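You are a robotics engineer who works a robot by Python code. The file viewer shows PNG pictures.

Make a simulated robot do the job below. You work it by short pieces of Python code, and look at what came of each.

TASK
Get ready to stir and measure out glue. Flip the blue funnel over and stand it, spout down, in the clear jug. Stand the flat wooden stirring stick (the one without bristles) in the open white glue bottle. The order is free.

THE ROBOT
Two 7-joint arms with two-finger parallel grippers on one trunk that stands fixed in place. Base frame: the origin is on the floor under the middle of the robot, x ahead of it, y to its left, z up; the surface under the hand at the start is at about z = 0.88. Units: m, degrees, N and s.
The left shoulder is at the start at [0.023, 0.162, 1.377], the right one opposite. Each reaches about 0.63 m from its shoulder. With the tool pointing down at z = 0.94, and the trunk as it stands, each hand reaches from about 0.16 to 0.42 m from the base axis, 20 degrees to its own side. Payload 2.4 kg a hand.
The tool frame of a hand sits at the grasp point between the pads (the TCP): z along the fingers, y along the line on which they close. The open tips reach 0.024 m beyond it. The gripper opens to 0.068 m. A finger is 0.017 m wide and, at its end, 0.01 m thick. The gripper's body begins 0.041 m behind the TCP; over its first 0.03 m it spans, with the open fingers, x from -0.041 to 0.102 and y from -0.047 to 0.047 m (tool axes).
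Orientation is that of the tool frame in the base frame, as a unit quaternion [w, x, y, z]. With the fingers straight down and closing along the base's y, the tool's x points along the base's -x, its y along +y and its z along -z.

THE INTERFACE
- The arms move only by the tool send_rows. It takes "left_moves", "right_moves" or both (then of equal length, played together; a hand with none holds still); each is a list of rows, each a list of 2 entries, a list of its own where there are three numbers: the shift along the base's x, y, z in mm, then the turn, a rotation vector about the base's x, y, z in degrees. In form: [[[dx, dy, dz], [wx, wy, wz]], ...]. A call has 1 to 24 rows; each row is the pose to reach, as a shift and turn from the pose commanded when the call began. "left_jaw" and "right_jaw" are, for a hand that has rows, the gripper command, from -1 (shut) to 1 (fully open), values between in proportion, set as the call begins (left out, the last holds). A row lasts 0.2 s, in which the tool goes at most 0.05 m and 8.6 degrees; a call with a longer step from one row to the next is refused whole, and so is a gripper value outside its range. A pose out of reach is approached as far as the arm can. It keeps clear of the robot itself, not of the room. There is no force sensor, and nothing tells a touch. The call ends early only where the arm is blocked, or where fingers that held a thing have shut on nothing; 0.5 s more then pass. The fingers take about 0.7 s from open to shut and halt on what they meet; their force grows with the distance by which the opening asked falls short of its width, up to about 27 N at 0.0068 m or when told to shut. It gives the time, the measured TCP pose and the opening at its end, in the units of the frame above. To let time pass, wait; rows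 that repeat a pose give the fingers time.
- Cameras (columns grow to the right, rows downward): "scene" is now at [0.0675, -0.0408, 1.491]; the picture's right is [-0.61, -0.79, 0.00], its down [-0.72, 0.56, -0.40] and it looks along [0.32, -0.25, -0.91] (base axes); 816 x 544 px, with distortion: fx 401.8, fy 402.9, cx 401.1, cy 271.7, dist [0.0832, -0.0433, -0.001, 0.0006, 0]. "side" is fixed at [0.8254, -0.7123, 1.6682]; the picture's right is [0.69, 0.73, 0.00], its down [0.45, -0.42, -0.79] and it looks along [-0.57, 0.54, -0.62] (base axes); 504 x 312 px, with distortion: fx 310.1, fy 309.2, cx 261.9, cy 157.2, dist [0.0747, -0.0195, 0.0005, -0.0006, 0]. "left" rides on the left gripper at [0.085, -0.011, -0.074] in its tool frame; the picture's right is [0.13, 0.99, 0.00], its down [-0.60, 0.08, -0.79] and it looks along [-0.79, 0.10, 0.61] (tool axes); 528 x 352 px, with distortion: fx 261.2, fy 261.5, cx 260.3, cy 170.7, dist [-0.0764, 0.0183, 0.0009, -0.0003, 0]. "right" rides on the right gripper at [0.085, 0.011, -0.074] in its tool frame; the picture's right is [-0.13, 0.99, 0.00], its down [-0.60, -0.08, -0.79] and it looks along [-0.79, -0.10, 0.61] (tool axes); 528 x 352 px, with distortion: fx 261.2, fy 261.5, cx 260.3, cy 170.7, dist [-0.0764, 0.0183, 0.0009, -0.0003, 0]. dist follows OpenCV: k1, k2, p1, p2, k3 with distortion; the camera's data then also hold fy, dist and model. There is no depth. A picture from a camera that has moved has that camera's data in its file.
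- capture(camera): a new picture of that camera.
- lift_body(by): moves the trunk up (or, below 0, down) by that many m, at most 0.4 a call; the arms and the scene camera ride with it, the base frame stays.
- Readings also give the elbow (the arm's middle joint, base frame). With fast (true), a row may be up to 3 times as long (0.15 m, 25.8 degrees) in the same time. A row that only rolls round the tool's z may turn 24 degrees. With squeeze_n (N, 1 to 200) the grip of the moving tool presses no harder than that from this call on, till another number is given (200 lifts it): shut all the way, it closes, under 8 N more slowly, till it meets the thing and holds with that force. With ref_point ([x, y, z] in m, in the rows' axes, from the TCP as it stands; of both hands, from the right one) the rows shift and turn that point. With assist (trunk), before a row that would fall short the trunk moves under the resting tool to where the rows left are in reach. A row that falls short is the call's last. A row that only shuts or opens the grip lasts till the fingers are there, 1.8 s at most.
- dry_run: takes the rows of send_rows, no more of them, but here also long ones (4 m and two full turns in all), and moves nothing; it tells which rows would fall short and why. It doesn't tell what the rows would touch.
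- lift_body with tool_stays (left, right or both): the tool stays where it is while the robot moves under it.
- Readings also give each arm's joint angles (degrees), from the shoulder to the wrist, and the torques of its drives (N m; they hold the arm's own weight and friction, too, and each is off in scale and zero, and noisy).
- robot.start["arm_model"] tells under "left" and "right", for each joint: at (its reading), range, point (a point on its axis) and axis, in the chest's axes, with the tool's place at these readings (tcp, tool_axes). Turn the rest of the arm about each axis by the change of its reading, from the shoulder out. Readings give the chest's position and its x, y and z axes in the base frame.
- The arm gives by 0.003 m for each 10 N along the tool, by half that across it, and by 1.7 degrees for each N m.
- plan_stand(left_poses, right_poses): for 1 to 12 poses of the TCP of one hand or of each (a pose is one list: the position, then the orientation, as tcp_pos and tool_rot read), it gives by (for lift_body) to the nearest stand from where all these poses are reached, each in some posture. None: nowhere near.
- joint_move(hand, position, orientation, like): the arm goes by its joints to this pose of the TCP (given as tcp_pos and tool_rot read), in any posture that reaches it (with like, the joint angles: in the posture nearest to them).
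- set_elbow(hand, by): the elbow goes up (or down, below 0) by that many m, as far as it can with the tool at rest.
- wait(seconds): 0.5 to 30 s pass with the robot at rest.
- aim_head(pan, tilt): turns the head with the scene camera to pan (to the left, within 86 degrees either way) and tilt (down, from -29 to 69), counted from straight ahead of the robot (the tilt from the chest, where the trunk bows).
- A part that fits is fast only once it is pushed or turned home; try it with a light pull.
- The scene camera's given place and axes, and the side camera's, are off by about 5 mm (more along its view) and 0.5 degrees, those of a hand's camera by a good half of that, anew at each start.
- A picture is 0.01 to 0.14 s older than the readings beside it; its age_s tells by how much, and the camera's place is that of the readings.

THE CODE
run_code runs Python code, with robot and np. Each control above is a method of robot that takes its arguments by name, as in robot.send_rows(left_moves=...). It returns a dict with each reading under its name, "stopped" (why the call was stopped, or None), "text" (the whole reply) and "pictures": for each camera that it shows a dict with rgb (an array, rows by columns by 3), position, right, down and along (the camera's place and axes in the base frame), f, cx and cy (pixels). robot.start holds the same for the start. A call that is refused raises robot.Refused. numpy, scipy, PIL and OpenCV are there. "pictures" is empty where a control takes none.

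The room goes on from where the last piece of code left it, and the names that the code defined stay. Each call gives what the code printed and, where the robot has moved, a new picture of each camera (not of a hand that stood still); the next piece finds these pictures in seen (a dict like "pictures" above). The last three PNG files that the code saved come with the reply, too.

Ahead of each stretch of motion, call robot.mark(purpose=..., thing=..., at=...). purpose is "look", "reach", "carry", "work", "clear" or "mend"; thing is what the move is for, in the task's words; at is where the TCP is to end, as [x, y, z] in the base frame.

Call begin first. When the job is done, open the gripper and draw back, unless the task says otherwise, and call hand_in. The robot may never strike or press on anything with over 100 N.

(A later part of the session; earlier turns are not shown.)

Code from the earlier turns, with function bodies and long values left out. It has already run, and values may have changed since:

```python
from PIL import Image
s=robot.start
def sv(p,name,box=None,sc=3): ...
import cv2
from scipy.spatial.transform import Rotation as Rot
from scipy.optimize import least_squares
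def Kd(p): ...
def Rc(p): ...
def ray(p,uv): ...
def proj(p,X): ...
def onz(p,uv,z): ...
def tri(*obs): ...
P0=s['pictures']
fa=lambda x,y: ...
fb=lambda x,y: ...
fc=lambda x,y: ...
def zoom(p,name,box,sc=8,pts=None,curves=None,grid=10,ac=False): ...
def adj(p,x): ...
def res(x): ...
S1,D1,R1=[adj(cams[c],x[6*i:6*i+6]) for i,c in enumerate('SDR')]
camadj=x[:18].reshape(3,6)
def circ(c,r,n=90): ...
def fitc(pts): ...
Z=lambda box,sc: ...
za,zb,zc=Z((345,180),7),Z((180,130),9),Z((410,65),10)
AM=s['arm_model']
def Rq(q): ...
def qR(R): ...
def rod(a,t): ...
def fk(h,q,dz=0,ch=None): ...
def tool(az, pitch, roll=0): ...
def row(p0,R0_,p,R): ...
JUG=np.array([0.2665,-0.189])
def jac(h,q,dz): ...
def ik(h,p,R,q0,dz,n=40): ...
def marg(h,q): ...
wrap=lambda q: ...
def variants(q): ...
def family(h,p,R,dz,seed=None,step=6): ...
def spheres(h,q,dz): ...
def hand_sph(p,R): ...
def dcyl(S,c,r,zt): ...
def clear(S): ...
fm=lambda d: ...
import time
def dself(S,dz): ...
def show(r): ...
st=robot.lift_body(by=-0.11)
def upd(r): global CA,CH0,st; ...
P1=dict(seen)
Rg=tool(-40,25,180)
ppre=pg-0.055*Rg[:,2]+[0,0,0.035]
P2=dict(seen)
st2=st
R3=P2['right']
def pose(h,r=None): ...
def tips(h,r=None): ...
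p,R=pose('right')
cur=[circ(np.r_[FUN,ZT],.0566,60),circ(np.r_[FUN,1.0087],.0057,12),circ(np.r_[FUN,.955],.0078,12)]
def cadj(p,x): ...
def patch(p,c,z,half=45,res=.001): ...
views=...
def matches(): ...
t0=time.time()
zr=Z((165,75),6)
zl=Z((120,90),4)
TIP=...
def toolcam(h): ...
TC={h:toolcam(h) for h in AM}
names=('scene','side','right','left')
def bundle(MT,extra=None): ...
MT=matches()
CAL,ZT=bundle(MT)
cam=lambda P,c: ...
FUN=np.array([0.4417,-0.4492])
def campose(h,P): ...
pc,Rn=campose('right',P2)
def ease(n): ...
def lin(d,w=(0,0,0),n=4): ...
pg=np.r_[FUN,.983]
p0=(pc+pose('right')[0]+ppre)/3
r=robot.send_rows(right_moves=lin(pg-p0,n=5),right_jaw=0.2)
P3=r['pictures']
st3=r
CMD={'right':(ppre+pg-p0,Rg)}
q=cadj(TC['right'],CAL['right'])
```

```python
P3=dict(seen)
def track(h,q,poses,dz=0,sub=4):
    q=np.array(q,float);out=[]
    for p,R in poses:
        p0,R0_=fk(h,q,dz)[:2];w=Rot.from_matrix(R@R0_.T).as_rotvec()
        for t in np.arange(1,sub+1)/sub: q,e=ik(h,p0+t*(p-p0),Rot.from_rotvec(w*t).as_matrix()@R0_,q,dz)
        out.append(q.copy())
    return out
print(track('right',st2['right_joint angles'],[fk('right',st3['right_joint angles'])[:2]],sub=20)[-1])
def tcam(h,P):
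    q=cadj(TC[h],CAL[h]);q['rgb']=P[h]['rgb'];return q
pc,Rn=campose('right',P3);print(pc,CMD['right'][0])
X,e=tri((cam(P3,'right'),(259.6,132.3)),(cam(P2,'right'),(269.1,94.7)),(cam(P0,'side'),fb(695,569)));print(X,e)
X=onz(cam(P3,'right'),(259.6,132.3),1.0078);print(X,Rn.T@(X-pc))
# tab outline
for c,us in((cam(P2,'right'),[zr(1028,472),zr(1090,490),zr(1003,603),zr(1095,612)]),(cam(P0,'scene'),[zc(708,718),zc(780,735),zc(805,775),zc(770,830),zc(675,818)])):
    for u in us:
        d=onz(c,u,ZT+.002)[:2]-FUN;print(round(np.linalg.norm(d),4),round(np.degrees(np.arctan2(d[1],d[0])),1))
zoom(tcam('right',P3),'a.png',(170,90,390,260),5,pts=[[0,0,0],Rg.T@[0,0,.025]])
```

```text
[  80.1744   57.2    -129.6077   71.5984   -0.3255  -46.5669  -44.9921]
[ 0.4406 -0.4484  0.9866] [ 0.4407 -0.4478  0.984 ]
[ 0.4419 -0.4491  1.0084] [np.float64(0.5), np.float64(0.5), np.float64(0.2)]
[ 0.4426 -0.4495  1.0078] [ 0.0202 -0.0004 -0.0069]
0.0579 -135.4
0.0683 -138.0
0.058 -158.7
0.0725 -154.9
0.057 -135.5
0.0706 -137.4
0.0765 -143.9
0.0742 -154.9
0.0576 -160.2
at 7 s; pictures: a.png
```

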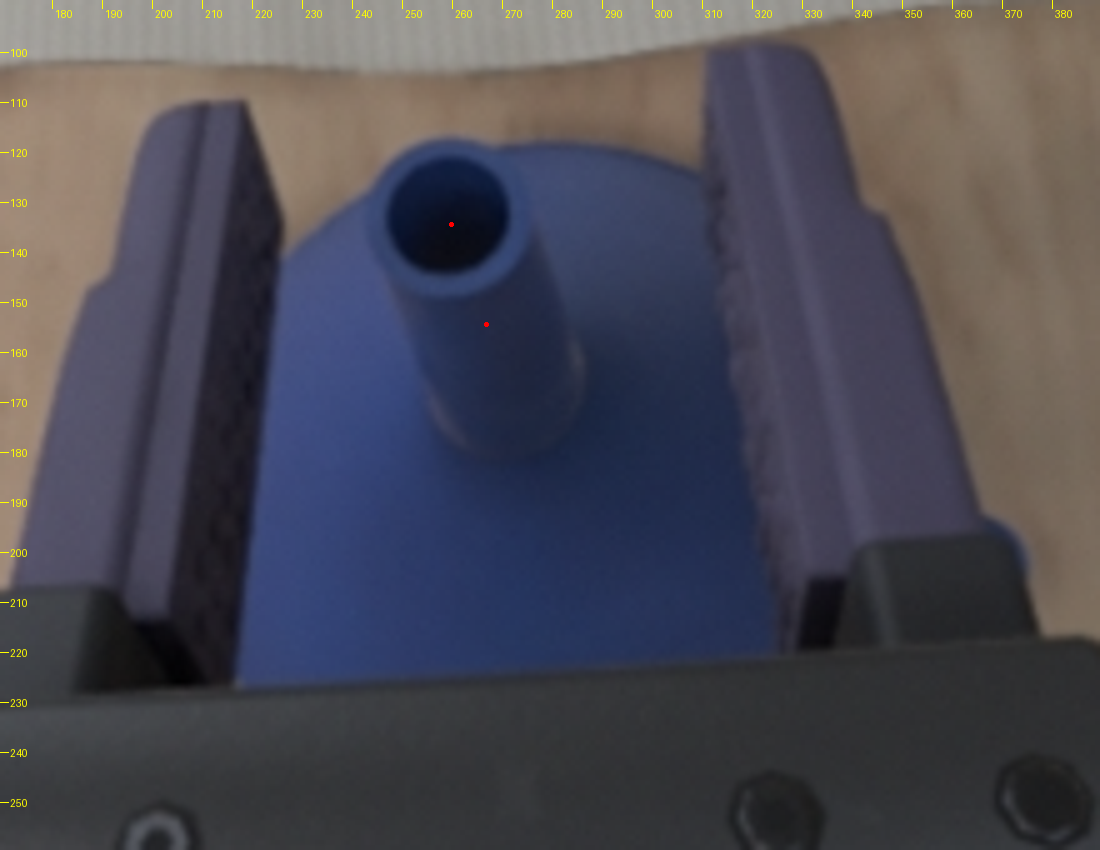

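```python
from scipy.spatial.transform import Slerp
from scipy.interpolate import CubicSpline
ta=np.radians(-147.3);xF=np.array([np.cos(ta),np.sin(ta),0]);zF=np.array([0,0,-1.]);RF=np.c_[xF,np.cross(zF,xF),zF]
pgr=(pc+CMD['right'][0]+pose('right')[0])/3
F_in_R=(Rg.T@(np.r_[0.4420,-0.4492,ZT]-pgr),Rg.T@RF);F_in_R[0][1]=0;print(F_in_R)
L_in_F=(np.array([.0865,0,-.001]),np.c_[np.cross([0,0,1],[-1,0,0]),[0,0,1],[-1,0,0]].astype(float))
mul=lambda A,B:(A[0]+A[1]@B[0],A[1]@B[1])
inv=lambda A:(-A[1].T@A[0],A[1].T)
def interp(A,B,ts):
    w=Rot.from_matrix(B[1]@A[1].T).as_rotvec();return [(A[0]+t*(B[0]-A[0]),Rot.from_rotvec(w*t).as_matrix()@A[1]) for t in ts]
def bez(P,t):
    P=[np.array(p,float) for p in P]
    while len(P)>1: P=[a+(b-a)*t for a,b in zip(P,P[1:])]
    return P[0]
def azel(v): return np.degrees([np.arctan2(v[1],v[0]),np.arcsin(v[2])]).round()
CMD['left']=(np.array([.386,-.0287,1.3112]),tool(0,90))
for ph,ah,pt in(([.42,-.22,1.18],10,-10),([.42,-.20,1.17],25,0),([.44,-.17,1.17],25,-10),([.45,-.22,1.14],20,0),([.40,-.20,1.2],15,-15)):
    H=(np.array(ph),tool(ah,pt,0));FH=mul(H,F_in_R);LH=mul(FH,L_in_F)
    path=[(bez([pgr,pgr+[0,0,.15],H[0]],t),tool(-40+(ah+40)*t,25+(pt-25)*t,180+180*t)) for t in np.linspace(0,1,21)[1:]]
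    Q=track('right',st['right_joint angles'],path)
    print(ph,ah,pt,'R',Q[-1].round(),fk('right',Q[-1])[2][3],fm(clear(spheres('right',Q[-1],0))))
    QL=track('left',st['left_joint angles'],interp(CMD['left'],LH,np.linspace(0,1,21)[1:]))
    print('   L',LH[0],azel(LH[1][:,2]),QL[-1].round(),fk('left',QL[-1])[2][3],min(marg('left',q) for q in QL),np.degrees(Rot.from_matrix(LH[1]@CMD['left'][1].T).magnitude()))
    for ta_ in(100,):
        a=np.radians(ta_);FJ=(np.r_[JUG,1.028],rod([0,0,1],a));LJ=mul(FJ,L_in_F)
        Q2=track('left',QL[-1],interp(LH,(LJ[0]+[0,0,.16],LJ[1]),np.linspace(0,1,9)[1:])+[LJ],sub=8)
        print('   J',Q2[-2].round(),Q2[-1].round(),fk('left',Q2[-1])[2][3],round(min(dself(spheres('left',q,0),0) for q in Q2),3))
```

```text
(array([-0.0919,  0.    ,  0.0455]), array([[-0.1257, -0.4035, -0.9063],
       [ 0.9548, -0.2974, -0.    ],
       [-0.2695, -0.8653,  0.4226]]))
[0.42, -0.22, 1.18] 10 -10 R [ 63.  76. -88. 122. -53. -47. 126.] [ 0.1033 -0.3876  1.2274] {'bot': 46, 'yb': 95, 'jug': 34, 'wall': 129, 'tab': 178}
   L [ 0.4094 -0.138   1.2841] [-63.  -4.] [ 101.   20.  -94.   98. -163.   14. -174.] [0.2614 0.2197 1.3017] -1.952675575060482 150.15035643048634
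   J [  70.   36.  -91.  133. -195.   17. -188.] [  26.   29.  -71.  104. -217.  -13. -202.] [0.1278 0.2568 1.0675] 0.031
[0.42, -0.2, 1.17] 25 0 R [ 64.  79. -83. 119. -57. -22. 134.] [ 0.095  -0.3913  1.2352] {'bot': 60, 'yb': 101, 'jug': 36, 'wall': 120, 'tab': 181}
   L [ 0.4048 -0.1159  1.2718] [-49.  -7.] [ 104.   22.  -97.  109. -166.   37. -156.] [0.2578 0.2269 1.3113] -2.2594680762101973 132.62041097138015
   J [  78.   35.  -99.  133. -212.   20. -167.] [  18.   26.  -62.  104. -241.  -19. -183.] [0.1058 0.2471 1.054 ] 0.021
[0.44, -0.17, 1.17] 25 -10 R [ 61.  68. -84. 112. -69. -34. 141.] [ 0.1293 -0.3738  1.2107] {'bot': 47, 'yb': 87, 'jug': 34, 'wall': 157, 'tab': 168}
   L [ 0.4085 -0.0936  1.2741] [-48.  -4.] [ 105.   26. -100.  112. -174.   36. -158.] [0.2512 0.2457 1.3135] -10.09696530709303 139.63192032600824
   J [  79.   35. -100.  133. -214.   20. -165.] [  17.   25.  -60.  104. -243.  -20. -181.] [0.1027 0.2453 1.0522] 0.02
[0.45, -0.22, 1.14] 20 0 R [ 56.  72. -77. 108. -62. -24. 137.] [ 0.1123 -0.3816  1.2135] {'bot': 47, 'yb': 83, 'jug': 21, 'wall': 139, 'tab': 151}
   L [ 0.4422 -0.1349  1.2418] [-54.  -7.] [  96.   16.  -96.   93. -169.   22. -161.] [0.2667 0.2058 1.2801] -5.296851213644771 136.10381391205175
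   J [  74.   36.  -95.  133. -205.   18. -176.] [  22.   28.  -67.  104. -230.  -16. -191.] [0.1171 0.2526 1.0607] 0.027
[0.4, -0.2, 1.2] 15 -15 R [ 66.  78. -90. 127. -60. -49. 130.] [ 0.0979 -0.3901  1.2323] {'bot': 45, 'yb': 98, 'jug': 47, 'wall': 123, 'tab': 192}
   L [ 0.3735 -0.1216  1.304 ] [-58.  -3.] [ 107.   25.  -96.  113. -169.   30. -166.] [0.2512 0.2384 1.3245] -4.973054444507142 150.1503564304863
   J [  75.   36.  -95.  133. -206.   18. -175.] [  22.   27.  -66.  104. -232.  -16. -189.] [0.1157 0.252  1.0598] 0.026
at 7 s; pictures: none, as the robot has not moved
```

```python
robot.mark(purpose='reach',thing='blue funnel',at=CMD['right'][0].tolist())
r=robot.send_rows(right_moves=[[[0,0,0],[0,0,0]]],right_jaw=-1);upd(r);show(r)
H=(np.array([.43,-.215,1.185]),tool(20,0,0))
A=CMD['right'];N=28;ts=np.arange(1,N+1)/N
wv=np.interp(np.arange(1,N+1),[0,1,4,N-2,N+1],[0,0,1,1,0]);ss=np.cumsum(wv)/wv.sum()
flip=[(bez([A[0],A[0]+[0,0,.09],A[0]+[0,.03,.21],H[0]],t),tool(-40+60*u,25-25*u,180+180*u)) for t,u in zip(ease(N),ss)]
def rows(h,path): return [row(*CMD[h],*P) for P in path]
def steps(h,path):
    P=[CMD[h]]+list(path);return max(np.linalg.norm(a[0]-b[0]) for a,b in zip(P,P[1:])),max(np.degrees(Rot.from_matrix(a[1].T@b[1]).magnitude()) for a,b in zip(P,P[1:]))
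print(steps('right',flip))
Q=track('right',st['right_joint angles'],flip)
for P,q in list(zip(flip,Q))[::2]:
    Fp=mul(P,F_in_R);rim=circ([0,0,0],.06)@Fp[1].T+Fp[0]
    print(P[0],q.round(),fk('right',q)[2][3][2].round(3),fm(clear(spheres('right',q,0))),rim[:,2].min().round(3),rim[:,1].max().round(3))
print(robot.dry_run(right_moves=rows('right',flip[1::2]))['text'])
```

```text
stopped None
time 8.2
left_tcp_pos [0.3862, -0.0286, 1.3111]
left_tool_rot [-0.001, 0.0, 1.0, 0.002]
left_grip_width 0.0682
left_joint angles [119.7, -6.4, -80.2, 38.3, -76.8, 115.0, -129.9]
left_joint torques [9.43, 1.08, 3.04, -0.04, 0.01, 0.08, -0.02]
left_elbow [0.2316, 0.112, 1.3795]
right_tcp_pos [0.4412, -0.4478, 0.9859]
right_tool_rot [0.183, 0.793, -0.289, 0.505]
right_grip_width 0.0159
right_joint angles [74.9, 59.3, -119.8, 71.7, -1.6, -46.4, -50.4]
right_joint torques [7.0, 1.72, 2.44, -0.89, -0.34, -0.38, -0.06]
right_elbow [0.1624, -0.3558, 1.2151]
right joints allow a turn about the tool's z of [360.0, -130.0]
trunk travel left (down, up) [-0.479, 0.37]
chest position [0.0151, -0.0025, 1.2667]
head pan, tilt [-37.9, 65.9]
(np.float64(0.016383637114146622), np.float64(7.595148055370874))
[ 0.4407 -0.4478  0.9894] [  75.   59. -120.   70.   -1.  -45.  -51.] 1.212 {'bot': 55, 'yb': 106, 'jug': 61, 'wall': 195, 'tab': 88} 0.887 -0.389
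[ 0.4407 -0.4473  1.0032] [  76.   62. -118.   74.   -4.  -44.  -46.] 1.218 {'bot': 57, 'yb': 105, 'jug': 66, 'wall': 182, 'tab': 98} 0.894 -0.381
[ 0.4407 -0.4459  1.0207] [  75.   67. -113.   78.  -10.  -42.  -33.] 1.222 {'bot': 57, 'yb': 101, 'jug': 75, 'wall': 164, 'tab': 107} 0.904 -0.365
[ 0.4406 -0.4429  1.0412] [  74.   71. -109.   82.  -15.  -38.  -21.] 1.228 {'bot': 61, 'yb': 99, 'jug': 87, 'wall': 147, 'tab': 122} 0.923 -0.348
[ 0.4405 -0.4374  1.0639] [  74.   76. -104.   86.  -19.  -34.   -8.] 1.234 {'bot': 65, 'yb': 98, 'jug': 100, 'wall': 132, 'tab': 141} 0.95 -0.332
[ 0.4402 -0.4286  1.0875] [  74.   79. -100.   90.  -21.  -30.    4.] 1.24 {'bot': 70, 'yb': 100, 'jug': 112, 'wall': 119, 'tab': 163} 0.985 -0.316
[ 0.4397 -0.4157  1.1106] [ 74.  83. -97.  94. -23. -27.  17.] 1.246 {'bot': 76, 'yb': 103, 'jug': 124, 'wall': 109, 'tab': 188} 1.025 -0.3
[ 0.439  -0.398   1.1321] [ 74.  85. -94.  98. -25. -24.  30.] 1.25 {'bot': 80, 'yb': 107, 'jug': 132, 'wall': 101, 'tab': 206} 1.068 -0.281
[ 0.438  -0.3756  1.1506] [ 74.  87. -91. 102. -26. -22.  44.] 1.253 {'bot': 83, 'yb': 111, 'jug': 136, 'wall': 96, 'tab': 203} 1.112 -0.258
[ 0.4367 -0.3487  1.1653] [ 74.  87. -89. 107. -29. -21.  59.] 1.255 {'bot': 84, 'yb': 113, 'jug': 137, 'wall': 94, 'tab': 199} 1.153 -0.232
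[ 0.4353 -0.3184  1.1759] [ 73.  87. -88. 111. -31. -21.  75.] 1.255 {'bot': 82, 'yb': 115, 'jug': 124, 'wall': 95, 'tab': 195} 1.19 -0.206
[ 0.4337 -0.2863  1.1822] [ 72.  86. -86. 114. -36. -21.  91.] 1.253 {'bot': 80, 'yb': 115, 'jug': 90, 'wall': 99, 'tab': 193} 1.221 -0.182
[ 0.4321 -0.2549  1.1851] [ 69.  83. -84. 116. -41. -22. 109.] 1.248 {'bot': 76, 'yb': 113, 'jug': 63, 'wall': 107, 'tab': 193} 1.242 -0.164
[ 0.4306 -0.2268  1.1854] [ 67.  81. -82. 118. -45. -23. 123.] 1.242 {'bot': 71, 'yb': 108, 'jug': 52, 'wall': 115, 'tab': 195} 1.251 -0.149
every row is in reach
at 8 s; pictures: scene, right, side
```

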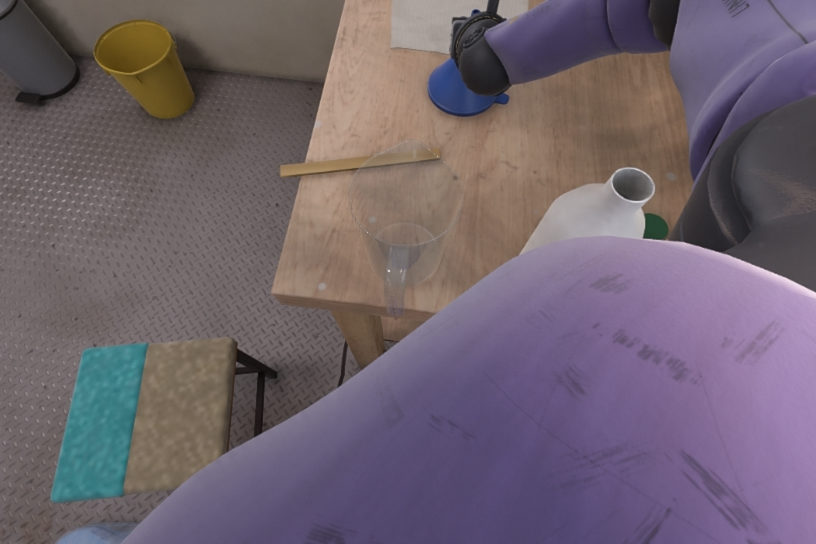

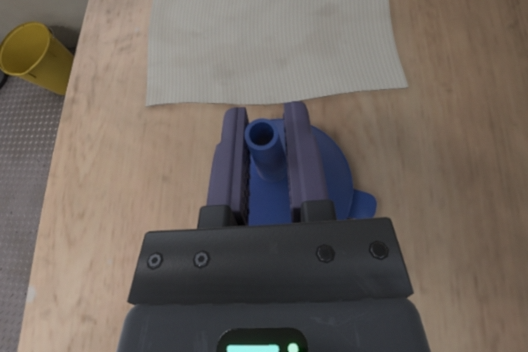

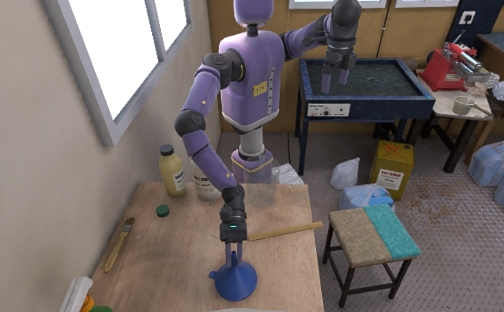

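```python
r=robot.capture(camera='right');show(r);P4=r['pictures']
zoom(tcam('right',P4),'a.png',(190,90,390,240),6,pts=[[0,0,0],Rg.T@[0,0,.023]],ac=True)
```

```text
stopped None
taken
at 8 s; pictures: a.png
```

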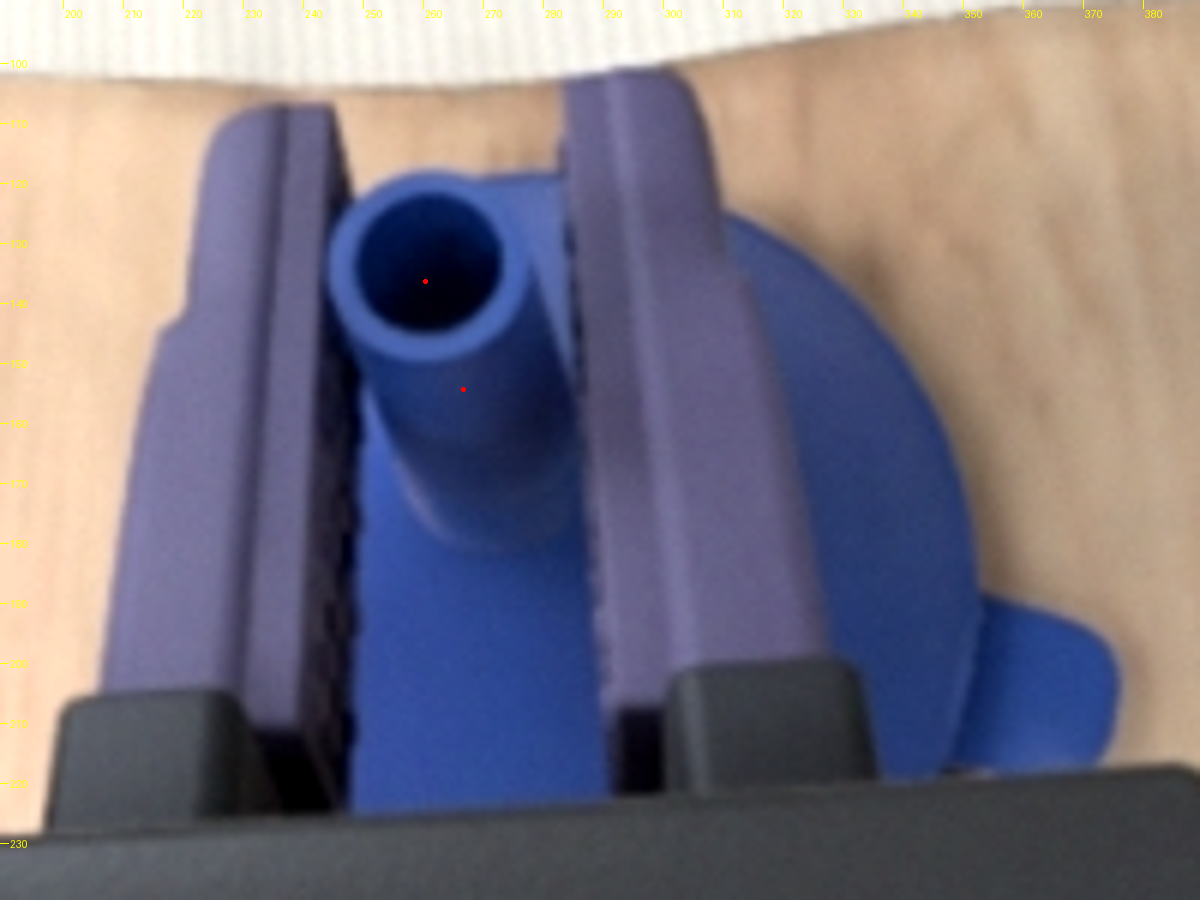

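```python
def go(right=None,left=None,**kw):
    if right is not None: kw['right_moves']=rows('right',right)
    if left is not None: kw['left_moves']=rows('left',left)
    r=robot.send_rows(**kw);upd(r)
    for h,P in(('right',right),('left',left)):
        if P is None: continue
        p,R=pose(h);e=p-P[-1][0];a=np.degrees(Rot.from_matrix(R@P[-1][1].T).magnitude())
        CMD[h]=P[-1] if r['stopped'] is None and np.linalg.norm(e)<.008 and a<3 else (p,R)
        print(h,'tcp',p,'err',(e*1000).round(1),round(a,2),'w',r[h+'_grip_width'],'q',r[h+'_joint angles'],'elbow',r[h+'_elbow'],'tq',r[h+'_joint torques'])
    extra={k:v for k,v in r.items() if k not in s and 'allow' not in k}
    print('t',r['time'],'stopped',r['stopped'],extra);return r
robot.mark(purpose='carry',thing='blue funnel',at=H[0].tolist())
r=go(right=flip[:16])
if r['stopped'] is None and r['right_grip_width']>.009 and r['right_elbow'][2]>1.215: r=go(right=flip[16:])
```

```text
right tcp [ 0.4393 -0.3873  1.1416] err [ 0.8  0.1 -0.2] 0.15 w 0.0159 q [70.1, 86.6, -88.4, 102.2, -23.5, -23.9, 34.5] elbow [0.0658, -0.3998, 1.2528] tq [5.52, 2.83, 3.99, 0.31, -0.22, -0.27, -0.07]
t 11.9 stopped None {}
right tcp [ 0.4298 -0.2156  1.1857] err [-0.2 -0.6  0.7] 0.15 w 0.0159 q [68.0, 79.9, -83.5, 120.6, -41.3, -25.3, 121.0] elbow [0.0932, -0.3935, 1.2391] tq [5.05, 1.78, 4.08, 0.79, -0.32, -0.45, 0.0]
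t 14.6 stopped None {}
at 15 s; pictures: scene, right, side
```

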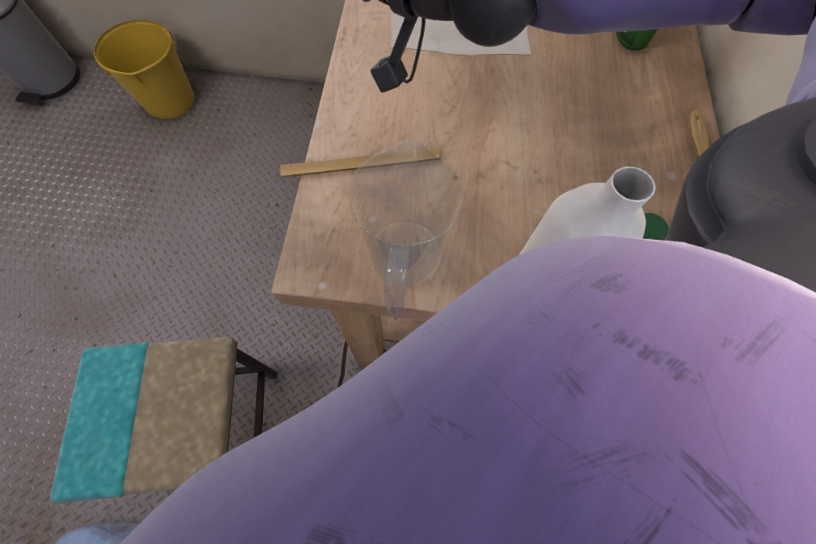

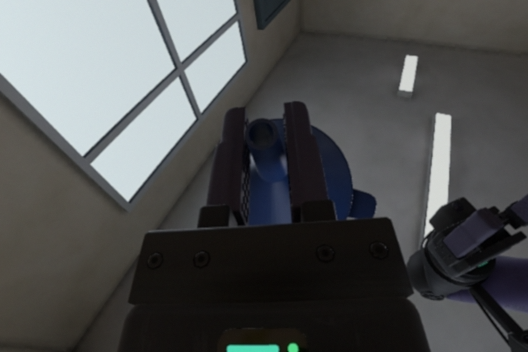

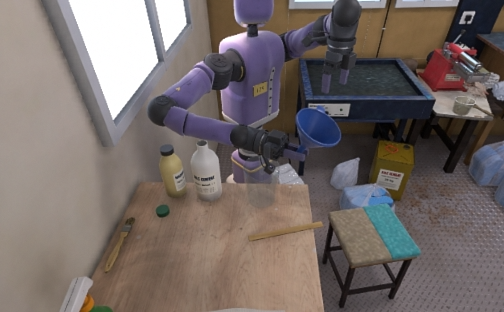

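```python
P5=dict(seen);st5=st
F_in_R=(Rg.T@(np.r_[0.4420,-0.4492,ZT]-np.array([.4406,-.4478,.9853])),Rg.T@RF);F_in_R[0][1]=0
FH=mul(H,F_in_R);LH=mul(FH,L_in_F);print(FH,LH,azel(LH[1][:,2]))
def funpts(F):
    L=[circ([0,0,0],.0578,60),circ([0,0,-.035],.035,30),circ([0,0,-.07],.008,10),circ([0,0,-.125],.006,10),np.array([[x,y,0] for x in(.06,.065,.07,.076) for y in(-.01,.01)])]
    return np.concatenate(L)@F[1].T+F[0]
def handpts(p,R,w=.068):
    L=[[x,y,z] for x in(-.0085,.0085) for y in(-w/2-.012,-w/2,w/2,w/2+.012) for z in(.024,0,-.02,-.04)]+[[x,y,z] for x in(-.041,0,.04) for y in(-.047,0,.047) for z in(-.041,-.08,-.12)]+[[.102,y,z] for y in(-.03,.03) for z in(-.055,-.095)]
    return np.array(L)@R.T+p
from scipy.spatial.distance import cdist
for back in(.05,.07):
  Lpre=(LH[0]-back*LH[1][:,2],LH[1])
  qs=np.array(st['left_joint angles']);qe,e=ik('left',*Lpre,[95,28,-85,110,10,-35,15],0);print(Lpre[0],qe,e)
  for t in np.linspace(0,1,11):
    q=qs+t*(qe-qs);pp,RR,pts,_=fk('left',q,0);print(round(t,1),pp.round(3),RR[:,2].round(2),cdist(handpts(pp,RR),funpts(FH)).min().round(3))
a=zoom(tcam('right',P5),None,(190,90,390,240),4,ac=True,curves=[funpts(F_in_R)]);b=zoom(cam(P5,'side'),None,(270,90,370,165),8,curves=[funpts(FH)])
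def side(name,*ims):
    im=Image.new('RGB',(sum(i.width for i in ims),max(i.height for i in ims)));x=0
    for i in ims: im.paste(i,(x,0));x+=i.width
    im.save(name)
side('a.png',a,b)
```

```text
(array([ 0.4725, -0.1995,  1.2773]), array([[-0.5798, -0.7114,  0.3971],
       [ 0.805 , -0.5754,  0.1445],
       [ 0.1257,  0.4035,  0.9063]])) (array([ 0.4219, -0.13  ,  1.2873]), array([[ 0.7114,  0.3971,  0.5798],
       [ 0.5754,  0.1445, -0.805 ],
       [-0.4035,  0.9063, -0.1257]])) [-54.  -7.]
[ 0.393  -0.0898  1.2936] [103.7331  30.3224 -91.6457 113.3741  25.6107 -29.4549  11.1552] 0
0.0 [ 0.381 -0.026  1.313] [ 0. -0. -1.] 0.076
0.1 [ 0.382 -0.065  1.306] [ 0.01 -0.26 -0.97] 0.039
0.2 [ 0.372 -0.101  1.309] [-0.04 -0.5  -0.87] 0.031
0.3 [ 0.359 -0.129  1.32 ] [-0.1  -0.7  -0.71] 0.042
0.4 [ 0.347 -0.149  1.337] [-0.14 -0.85 -0.51] 0.053
0.5 [ 0.341 -0.158  1.355] [-0.13 -0.95 -0.29] 0.057
0.6 [ 0.344 -0.158  1.368] [-0.06 -0.99 -0.1 ] 0.057
0.7 [ 0.355 -0.151  1.372] [ 0.08 -1.    0.03] 0.053
0.8 [ 0.371 -0.136  1.362] [ 0.25 -0.96  0.08] 0.041
0.9 [ 0.386 -0.116  1.335] [ 0.43 -0.9   0.02] 0.019
1.0 [ 0.393 -0.09   1.294] [ 0.58 -0.8  -0.13] 0.049
[ 0.3814 -0.0737  1.2961] [104.4824  34.7743 -91.3504 118.5213  26.4884 -30.2428  11.0293] 0
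0.0 [ 0.381 -0.026  1.313] [ 0. -0. -1.] 0.076
0.1 [ 0.382 -0.063  1.307] [ 0.01 -0.26 -0.97] 0.04
0.2 [ 0.372 -0.098  1.31 ] [-0.04 -0.5  -0.87] 0.033
0.3 [ 0.358 -0.125  1.322] [-0.1 -0.7 -0.7] 0.046
0.4 [ 0.345 -0.142  1.34 ] [-0.14 -0.85 -0.5 ] 0.058
0.5 [ 0.338 -0.15   1.358] [-0.13 -0.95 -0.29] 0.064
0.6 [ 0.339 -0.148  1.372] [-0.06 -0.99 -0.09] 0.067
0.7 [ 0.349 -0.139  1.376] [ 0.07 -1.    0.04] 0.063
0.8 [ 0.363 -0.123  1.365] [ 0.25 -0.96  0.08] 0.046
0.9 [ 0.376 -0.101  1.338] [ 0.43 -0.9   0.03] 0.036
1.0 [ 0.381 -0.074  1.296] [ 0.58 -0.8  -0.13] 0.065
at 15 s; pictures: a.png
```

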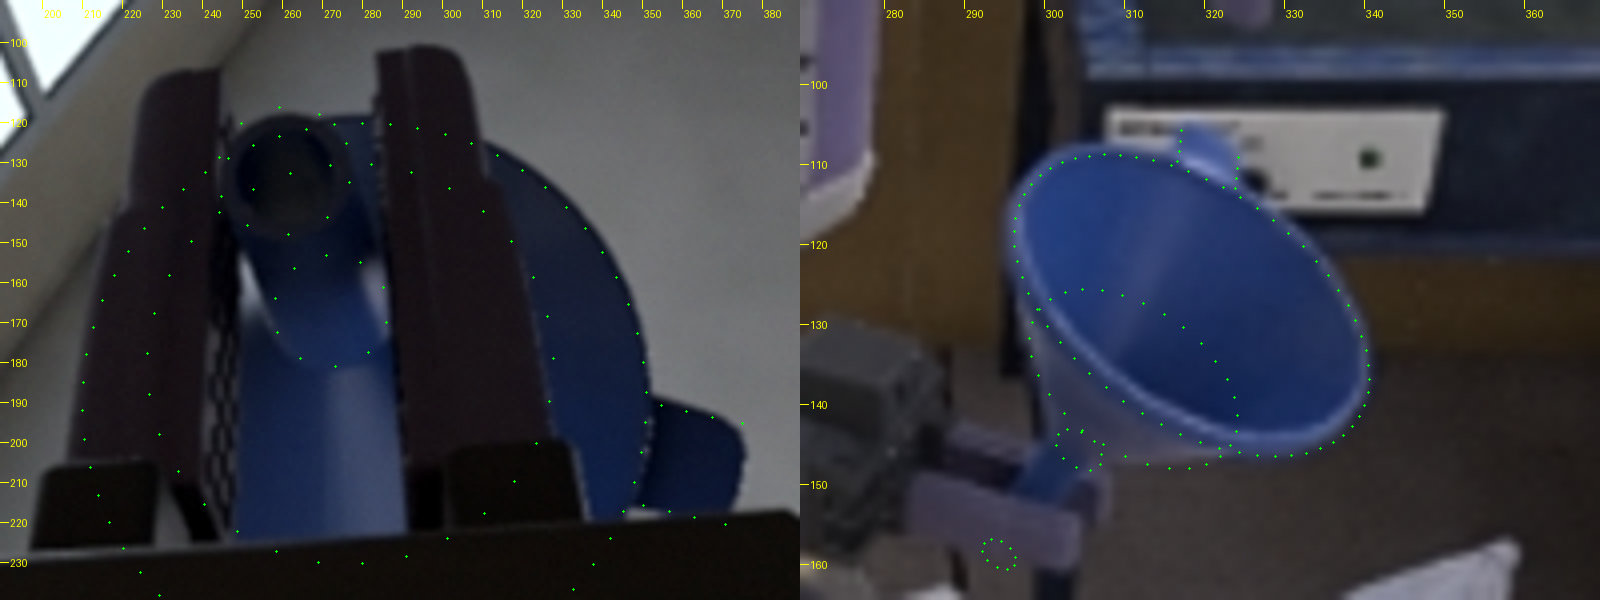

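```python
def handpts(p,R,w=.068):
    L=[[x,y,z] for x in(-.0085,.0085) for y in(-w/2-.012,-w/2,w/2,w/2+.012) for z in np.linspace(.024,-.04,6)]+[[x,y,z] for x in np.linspace(-.041,.04,5) for y in np.linspace(-.047,.047,5) for z in(-.041,-.06,-.08,-.1,-.12)]+[[x,y,z] for x in(.06,.08,.102) for y in(-.03,0,.03) for z in(-.055,-.075,-.095)]
    return np.array(L)@R.T+p
for back in(.07,.1):
  Lpre=(LH[0]-back*LH[1][:,2],LH[1])
  F=sorted([q for q in family('left',*Lpre,0,step=20) if q[5]<0 and q[1]<90 and -125<q[2]<-50],key=lambda q:q[2]);last=-999
  for qe in F:
    if qe[2]-last<6: continue
    last=qe[2];d=[];d2=[]
    for t in np.linspace(0,1,21):
        q=qs+t*(qe-qs);pp,RR,pts,_=fk('left',q,0);hp=handpts(pp+[.005,-.003,-.002],RR);d.append(cdist(hp,funpts(FH)).min());d2.append(cdist(hp,handpts(*H,.016)).min())
    print(back,qe.round(),np.round(min(d[:10]),3),np.round(min(d[10:]),3),np.round(min(d2),3))
```

```text
0.07 [ 134.   26. -125.  119.  -14.  -27.   73.] 0.007 0.003 0.064
0.07 [ 128.   29. -119.  119.   -5.  -26.   59.] 0.014 0.011 0.065
0.07 [ 123.   32. -112.  119.    4.  -26.   46.] 0.017 0.022 0.069
0.07 [ 116.   33. -104.  119.   14.  -27.   32.] 0.018 0.027 0.075
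0.07 [109.  35. -96. 119.  22. -29.  18.] 0.024 0.027 0.079
0.07 [100.  35. -86. 119.  30. -32.   4.] 0.026 0.028 0.082
0.07 [ 90.  33. -76. 119.  36. -37.  -8.] 0.031 0.028 0.082
0.07 [ 81.  31. -65. 119.  40. -42. -20.] 0.033 0.031 0.08
0.07 [ 72.  26. -54. 119.  42. -49. -30.] 0.035 0.03 0.073
0.1 [ 136.   34. -125.  126.  -11.  -26.   67.] 0.018 0.016 0.082
0.1 [ 130.   37. -118.  126.   -1.  -25.   54.] 0.021 0.019 0.084
0.1 [ 124.   39. -111.  126.    8.  -26.   41.] 0.023 0.033 0.088
0.1 [ 117.   41. -103.  126.   17.  -27.   28.] 0.024 0.045 0.096
0.1 [109.  42. -94. 126.  26. -30.  15.] 0.027 0.05 0.095
0.1 [100.  41. -84. 126.  33. -33.   3.] 0.029 0.053 0.092
0.1 [ 90.  40. -74. 126.  39. -38.  -9.] 0.033 0.055 0.089
0.1 [ 80.  37. -62. 126.  43. -44. -19.] 0.034 0.056 0.085
0.1 [ 71.  32. -51. 126.  45. -51. -29.] 0.036 0.055 0.08
at 15 s; pictures: none, as the robot has not moved
```

```python
Lpre=(LH[0]-.035*LH[1][:,2],LH[1])
CMD['left']=(np.array([.3861,-.0287,1.3111]),tool(0,90))
best=[]
qe,e=ik('left',*Lpre,[100,28,-88,110,20,-30,10],0)
for lead in(1,.8,.6):
  for bul in(0.0,0.04):
    T=np.linspace(0,1,201);Rs=[fk('left',qs+np.r_[[1-(1-t)**(1/lead)]*4,[t]*3]*(qe-qs))[1] for t in T]
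    ang=np.r_[0,np.cumsum([np.degrees(Rot.from_matrix(a.T@b).magnitude()) for a,b in zip(Rs,Rs[1:])])]
    N=24;wv=np.interp(np.arange(1,N+1),[0,2,N-2,N+1],[0,1,1,0]);ss=np.cumsum(wv)/wv.sum()
    sl=Slerp(ang/ang[-1],Rot.from_matrix(Rs))
    path=[(bez([CMD['left'][0],CMD['left'][0]+[0,bul,bul/2],Lpre[0]-.06*LH[1][:,2]+[0,0,bul/2],Lpre[0]],t),sl(min(t,1)).as_matrix()) for t in ss]
    Q=track('left',qs,path)
    print(lead,bul,ang[-1].round(),steps('left',path),min(cdist(handpts(*P),funpts(FH)).min() for P in path).round(3));print(np.array(Q)[3::4].round())
    best.append(path);print(robot.dry_run(left_moves=rows('left',path))['text'])
```

```text
1 0.0 243.0 (np.float64(0.007161213805297872), np.float64(10.780128570168884)) 0.039
[[ 108.   13.  -68.   61.  -66.   95. -102.]
 [  94.   23.  -61.   73.  -53.   76.  -75.]
 [  82.   29.  -60.   85.  -43.   53.  -46.]
 [  80.   34.  -68.   99.  -37.   24.  -12.]
 [  99.   34.  -94.  109.  -18.  -10.   20.]
 [ 114.   26. -104.  109.   12.  -25.   33.]]
left hand would fall short: row 19, 20, 21, 22 (row 19: the arm is stretched; short by 0.006 m and 266.0 degrees; another posture of the arm reaches the last pose; with assist the robot looks for a place from which the rows are in reach)
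1 0.04 243.0 (np.float64(0.00834654112318239), np.float64(10.780128570168884)) 0.039
[[ 109.   15.  -68.   61.  -65.   97. -102.]
 [  96.   25.  -60.   72.  -51.   79.  -75.]
 [  84.   31.  -59.   85.  -41.   56.  -45.]
 [  82.   36.  -68.   99.  -35.   25.  -11.]
 [ 101.   34.  -94.  109.  -17.   -9.   20.]
 [ 114.   26. -104.  109.   12.  -25.   33.]]
left hand would fall short: row 19 (row 19: the arm is stretched; short by 0.007 m and 268.0 degrees; another posture of the arm reaches the last pose; with assist the robot looks for a place from which the rows are in reach)
0.8 0.0 241.0 (np.float64(0.007161213805297872), np.float64(10.714611318836962)) 0.039
[[ 108.   12.  -68.   59.  -66.   96. -103.]
 [  95.   21.  -61.   69.  -52.   79.  -76.]
 [  83.   28.  -60.   82.  -42.   58.  -46.]
 [  81.   33.  -68.   97.  -36.   28.  -11.]
 [ 100.   34.  -94.  108.  -20.   -7.   23.]
 [ 116.   25. -106.  109.   10.  -25.   37.]]
left hand would fall short: row 19, 20, 21, 22 (row 19: the arm is stretched; short by 0.005 m and 271.0 degrees; another posture of the arm reaches the last pose; with assist the robot looks for a place from which the rows are in reach)
0.8 0.04 241.0 (np.float64(0.00834654112318239), np.float64(10.714611318836962)) 0.039
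[[ 109.   14.  -68.   59.  -65.   98. -103.]
 [  97.   23.  -61.   68.  -50.   82.  -76.]
 [  86.   30.  -60.   81.  -39.   60.  -45.]
 [  83.   35.  -68.   97.  -34.   29.  -10.]
 [ 102.   34.  -95.  108.  -19.   -6.   24.]
 [ 116.   25. -107.  109.    9.  -25.   37.]]
left hand would fall short: row 19 (row 19: the arm is stretched; short by 0.006 m and 272.0 degrees; another posture of the arm reaches the last pose; with assist the robot looks for a place from which the rows are in reach)
0.6 0.0 239.0 (np.float64(0.007161213805297872), np.float64(10.626556988525271)) 0.039
[[ 109.   10.  -68.   55.  -65.   99. -105.]
 [  96.   18.  -62.   63.  -50.   85.  -77.]
 [  85.   26.  -61.   77.  -40.   63.  -45.]
 [  82.   33.  -68.   94.  -34.   33.  -10.]
 [ 101.   34.  -95.  107.  -21.   -4.   26.]
 [ 117.   25. -108.  109.    7.  -25.   41.]]
left hand would fall short: row 19 (row 19: the arm is stretched; short by 0.006 m and 274.0 degrees; another posture of the arm reaches the last pose; with assist the robot looks for a place from which the rows are in reach)
0.6 0.04 239.0 (np.float64(0.00834654112318239), np.float64(10.626556988525271)) 0.039
[[ 110.   12.  -68.   55.  -64.  101. -105.]
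 [  98.   20.  -61.   62.  -48.   88.  -77.]
 [  87.   27.  -61.   76.  -38.   65.  -44.]
 [  84.   34.  -68.   94.  -33.   34.   -9.]
 [ 103.   34.  -95.  107.  -21.   -4.   27.]
 [ 117.   25. -108.  109.    7.  -25.   41.]]
left hand would fall short: row 19 (row 19: the arm is stretched; short by 0.007 m and 275.0 degrees; another posture of the arm reaches the last pose; with assist the robot looks for a place from which the rows are in reach)
at 15 s; pictures: scene, side
```

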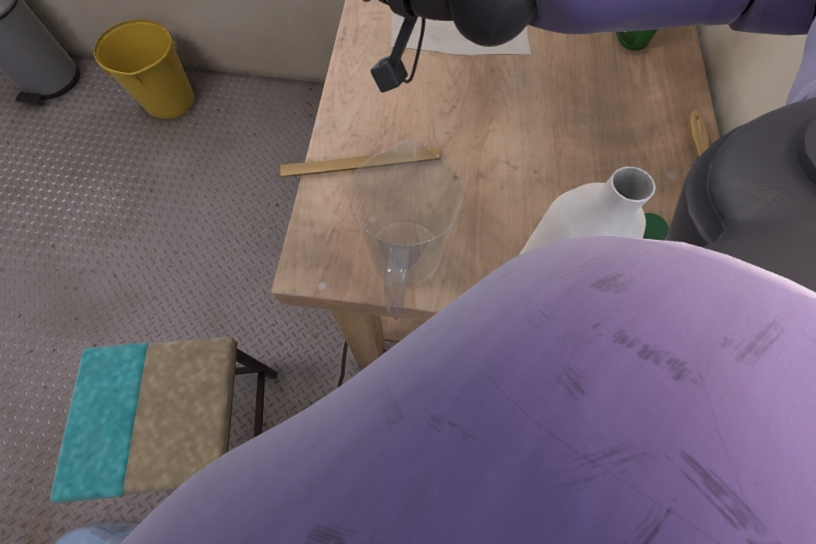

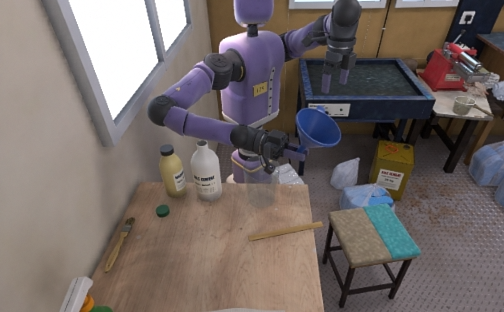

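```python
def rows(h,path):
    out=[];prev=np.zeros(3)
    for P in path:
        d,w=row(*CMD[h],*P);w=np.array(w);n=np.linalg.norm(w)
        if n>1e-6:
            w2=w*(n-360)/n
            if np.linalg.norm(w2-prev)<np.linalg.norm(w-prev): w=w2
        prev=w;out.append([d,w.tolist()])
    return out
print(robot.dry_run(left_moves=rows('left',best[0]))['text'])
FLZ=np.diag([-1.,-1,1]);L2_in_F=(L_in_F[0],L_in_F[1]@FLZ)
LH2=mul(FH,L2_in_F);Lpre2=(LH2[0]-.035*LH2[1][:,2],LH2[1])
N=16;ss=ease(N)
path=[(bez([CMD['left'][0],Lpre2[0]-.05*LH[1][:,2],Lpre2[0]],t),P[1]) for t,P in zip(ss,interp(CMD['left'],Lpre2,ss))]
Q=track('left',qs,path+[LH2]);print(steps('left',path),min(cdist(handpts(*P),funpts(FH)).min() for P in path).round(3));print(np.array(Q)[::4].round())
for ta_ in(70,85,100):
    FJ=(np.r_[JUG,1.028],rod([0,0,1],np.radians(ta_)));LJ=mul(FJ,L2_in_F)
    p2=interp(LH2,(LJ[0]+[0,0,.16],LJ[1]),np.linspace(0,1,5)[1:])+[(LJ[0]+[0,0,.08],LJ[1]),LJ,(LJ[0]-.05*LJ[1][:,2],LJ[1])]
    Q2=track('left',Q[-1],p2,sub=8);print(ta_);print(np.array(Q2)[[1,3,4,5,6]].round(),round(min(dself(spheres('left',q,0),0) for q in Q2),3))
    print(robot.dry_run(left_moves=rows('left',path[1::2]+[LH2]+p2))['text'])
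```

```text
every row is in reach
(np.float64(0.006193342297453986), np.float64(7.697974309658435)) 0.039
[[ 119.   -6.  -79.   38.  -76.  113. -128.]
 [ 112.   10.  -72.   66.  -73.   94. -103.]
 [ 101.   22.  -69.   91.  -83.   65.  -78.]
 [  90.   26.  -69.  106. -115.   42.  -42.]
 [  81.   15.  -66.   99. -142.   38.  -26.]]
70
[[  97.   27. -102.  103. -123.  -12.  -43.]
 [ 100.   20. -120.   94. -145.  -47.  -39.]
 [  87.   16. -123.   83. -148.  -52.  -46.]
 [  74.    9. -126.   64. -151.  -61.  -50.]
 [  75.   15. -128.   62. -153.  -68.  -49.]] 0.074
every row is in reach
85
[[  78.   29.  -79.  112. -137.   12.  -41.]
 [  86.   34. -103.  116. -145.  -16.  -48.]
 [  73.   31. -106.  106. -150.  -23.  -56.]
 [  63.   24. -109.   88. -154.  -34.  -61.]
 [  65.   33. -112.   91. -156.  -41.  -59.]] 0.06
every row is in reach
100
[[  68.   27.  -70.  120. -153.   29.  -32.]
 [  59.   35.  -79.  133. -164.   16.  -43.]
 [  45.   35.  -81.  122. -174.    4.  -49.]
 [  34.   31.  -81.  104. -179.  -11.  -55.]
 [  31.   42.  -80.  110. -179.  -16.  -55.]] 0.01
every row is in reach
at 15 s; pictures: scene, side
```

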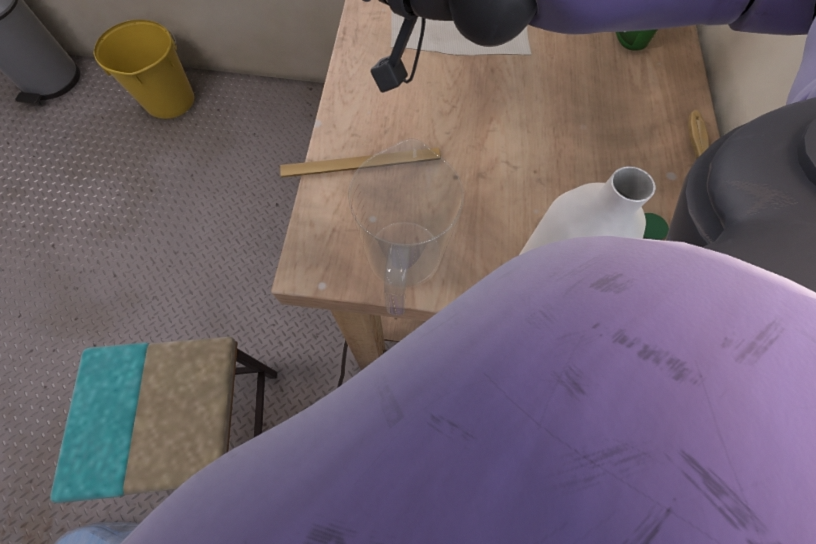

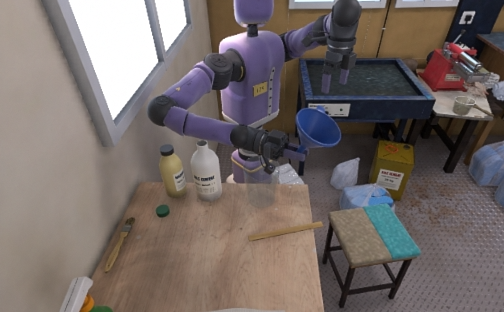

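```python
robot.mark(purpose='reach',thing='blue funnel',at=LH2[0].tolist())
r=go(left=path,left_jaw=-0.1)
```

```text
left tcp [ 0.4006 -0.1     1.2911] err [-1.1  1.9 -0.6] 0.13 w 0.0309 q [82.0, 24.7, -67.0, 111.8, -142.1, 41.0, -19.4] elbow [0.2526, 0.2394, 1.2363] tq [8.47, -0.12, 5.3, 1.08, -0.36, -0.51, -0.02]
t 18.8 stopped None {}
at 19 s; pictures: scene, right, left, side
```

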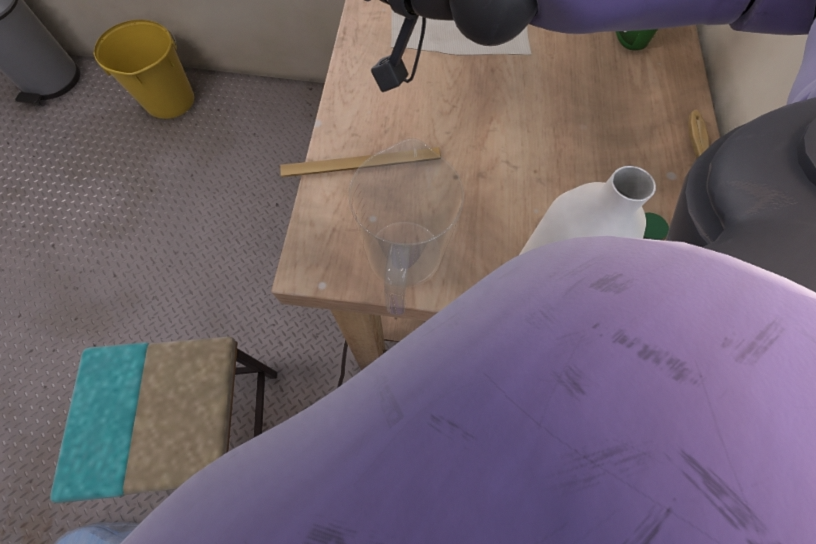

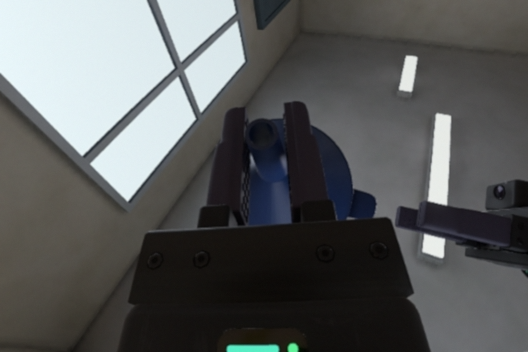

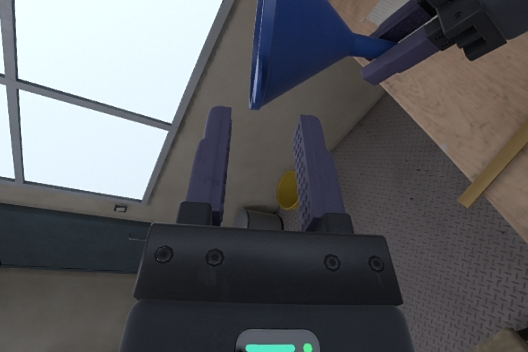

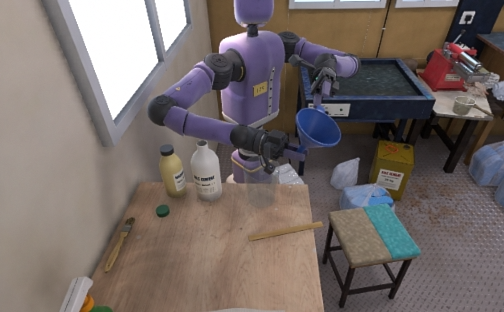

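```python
P6=dict(seen);st6=st
def bright(q,g=.55):
    q=dict(q);q['rgb']=(255*(np.asarray(q['rgb'])/255.)**g).astype('uint8');return q
def ftips(w): return np.array([[a,b,.024] for a in(-.0085,.0085) for b in(-w/2-.0015,w/2+.0015)])
F_in_L=mul(inv(CMD['left']),FH);L_in_R=mul(inv(H),CMD['left'])
print(campose('left',P6)[0]-CMD['left'][0],campose('right',P6)[0]-H[0],pose('right')[0]-H[0])
zoom(bright(tcam('left',P6),.7),'a.png',(200,0,400,150),7,curves=[funpts(F_in_L)],pts=ftips(.0309))
zoom(bright(tcam('right',P6)),'b.png',(320,160,460,250),9,curves=[funpts(F_in_R)],pts=ftips(.0309)@L_in_R[1].T+L_in_R[0])
zoom(cam(P6,'side'),'c.png',(285,70,355,160),10,curves=[funpts(FH)],pts=ftips(.0309)@CMD['left'][1].T+CMD['left'][0])
```

```text
[-0.0004  0.0013  0.001 ] [0.0012 0.0005 0.001 ] [-0.0003 -0.0008  0.0008]
at 19 s; pictures: a.png, b.png, c.png
```

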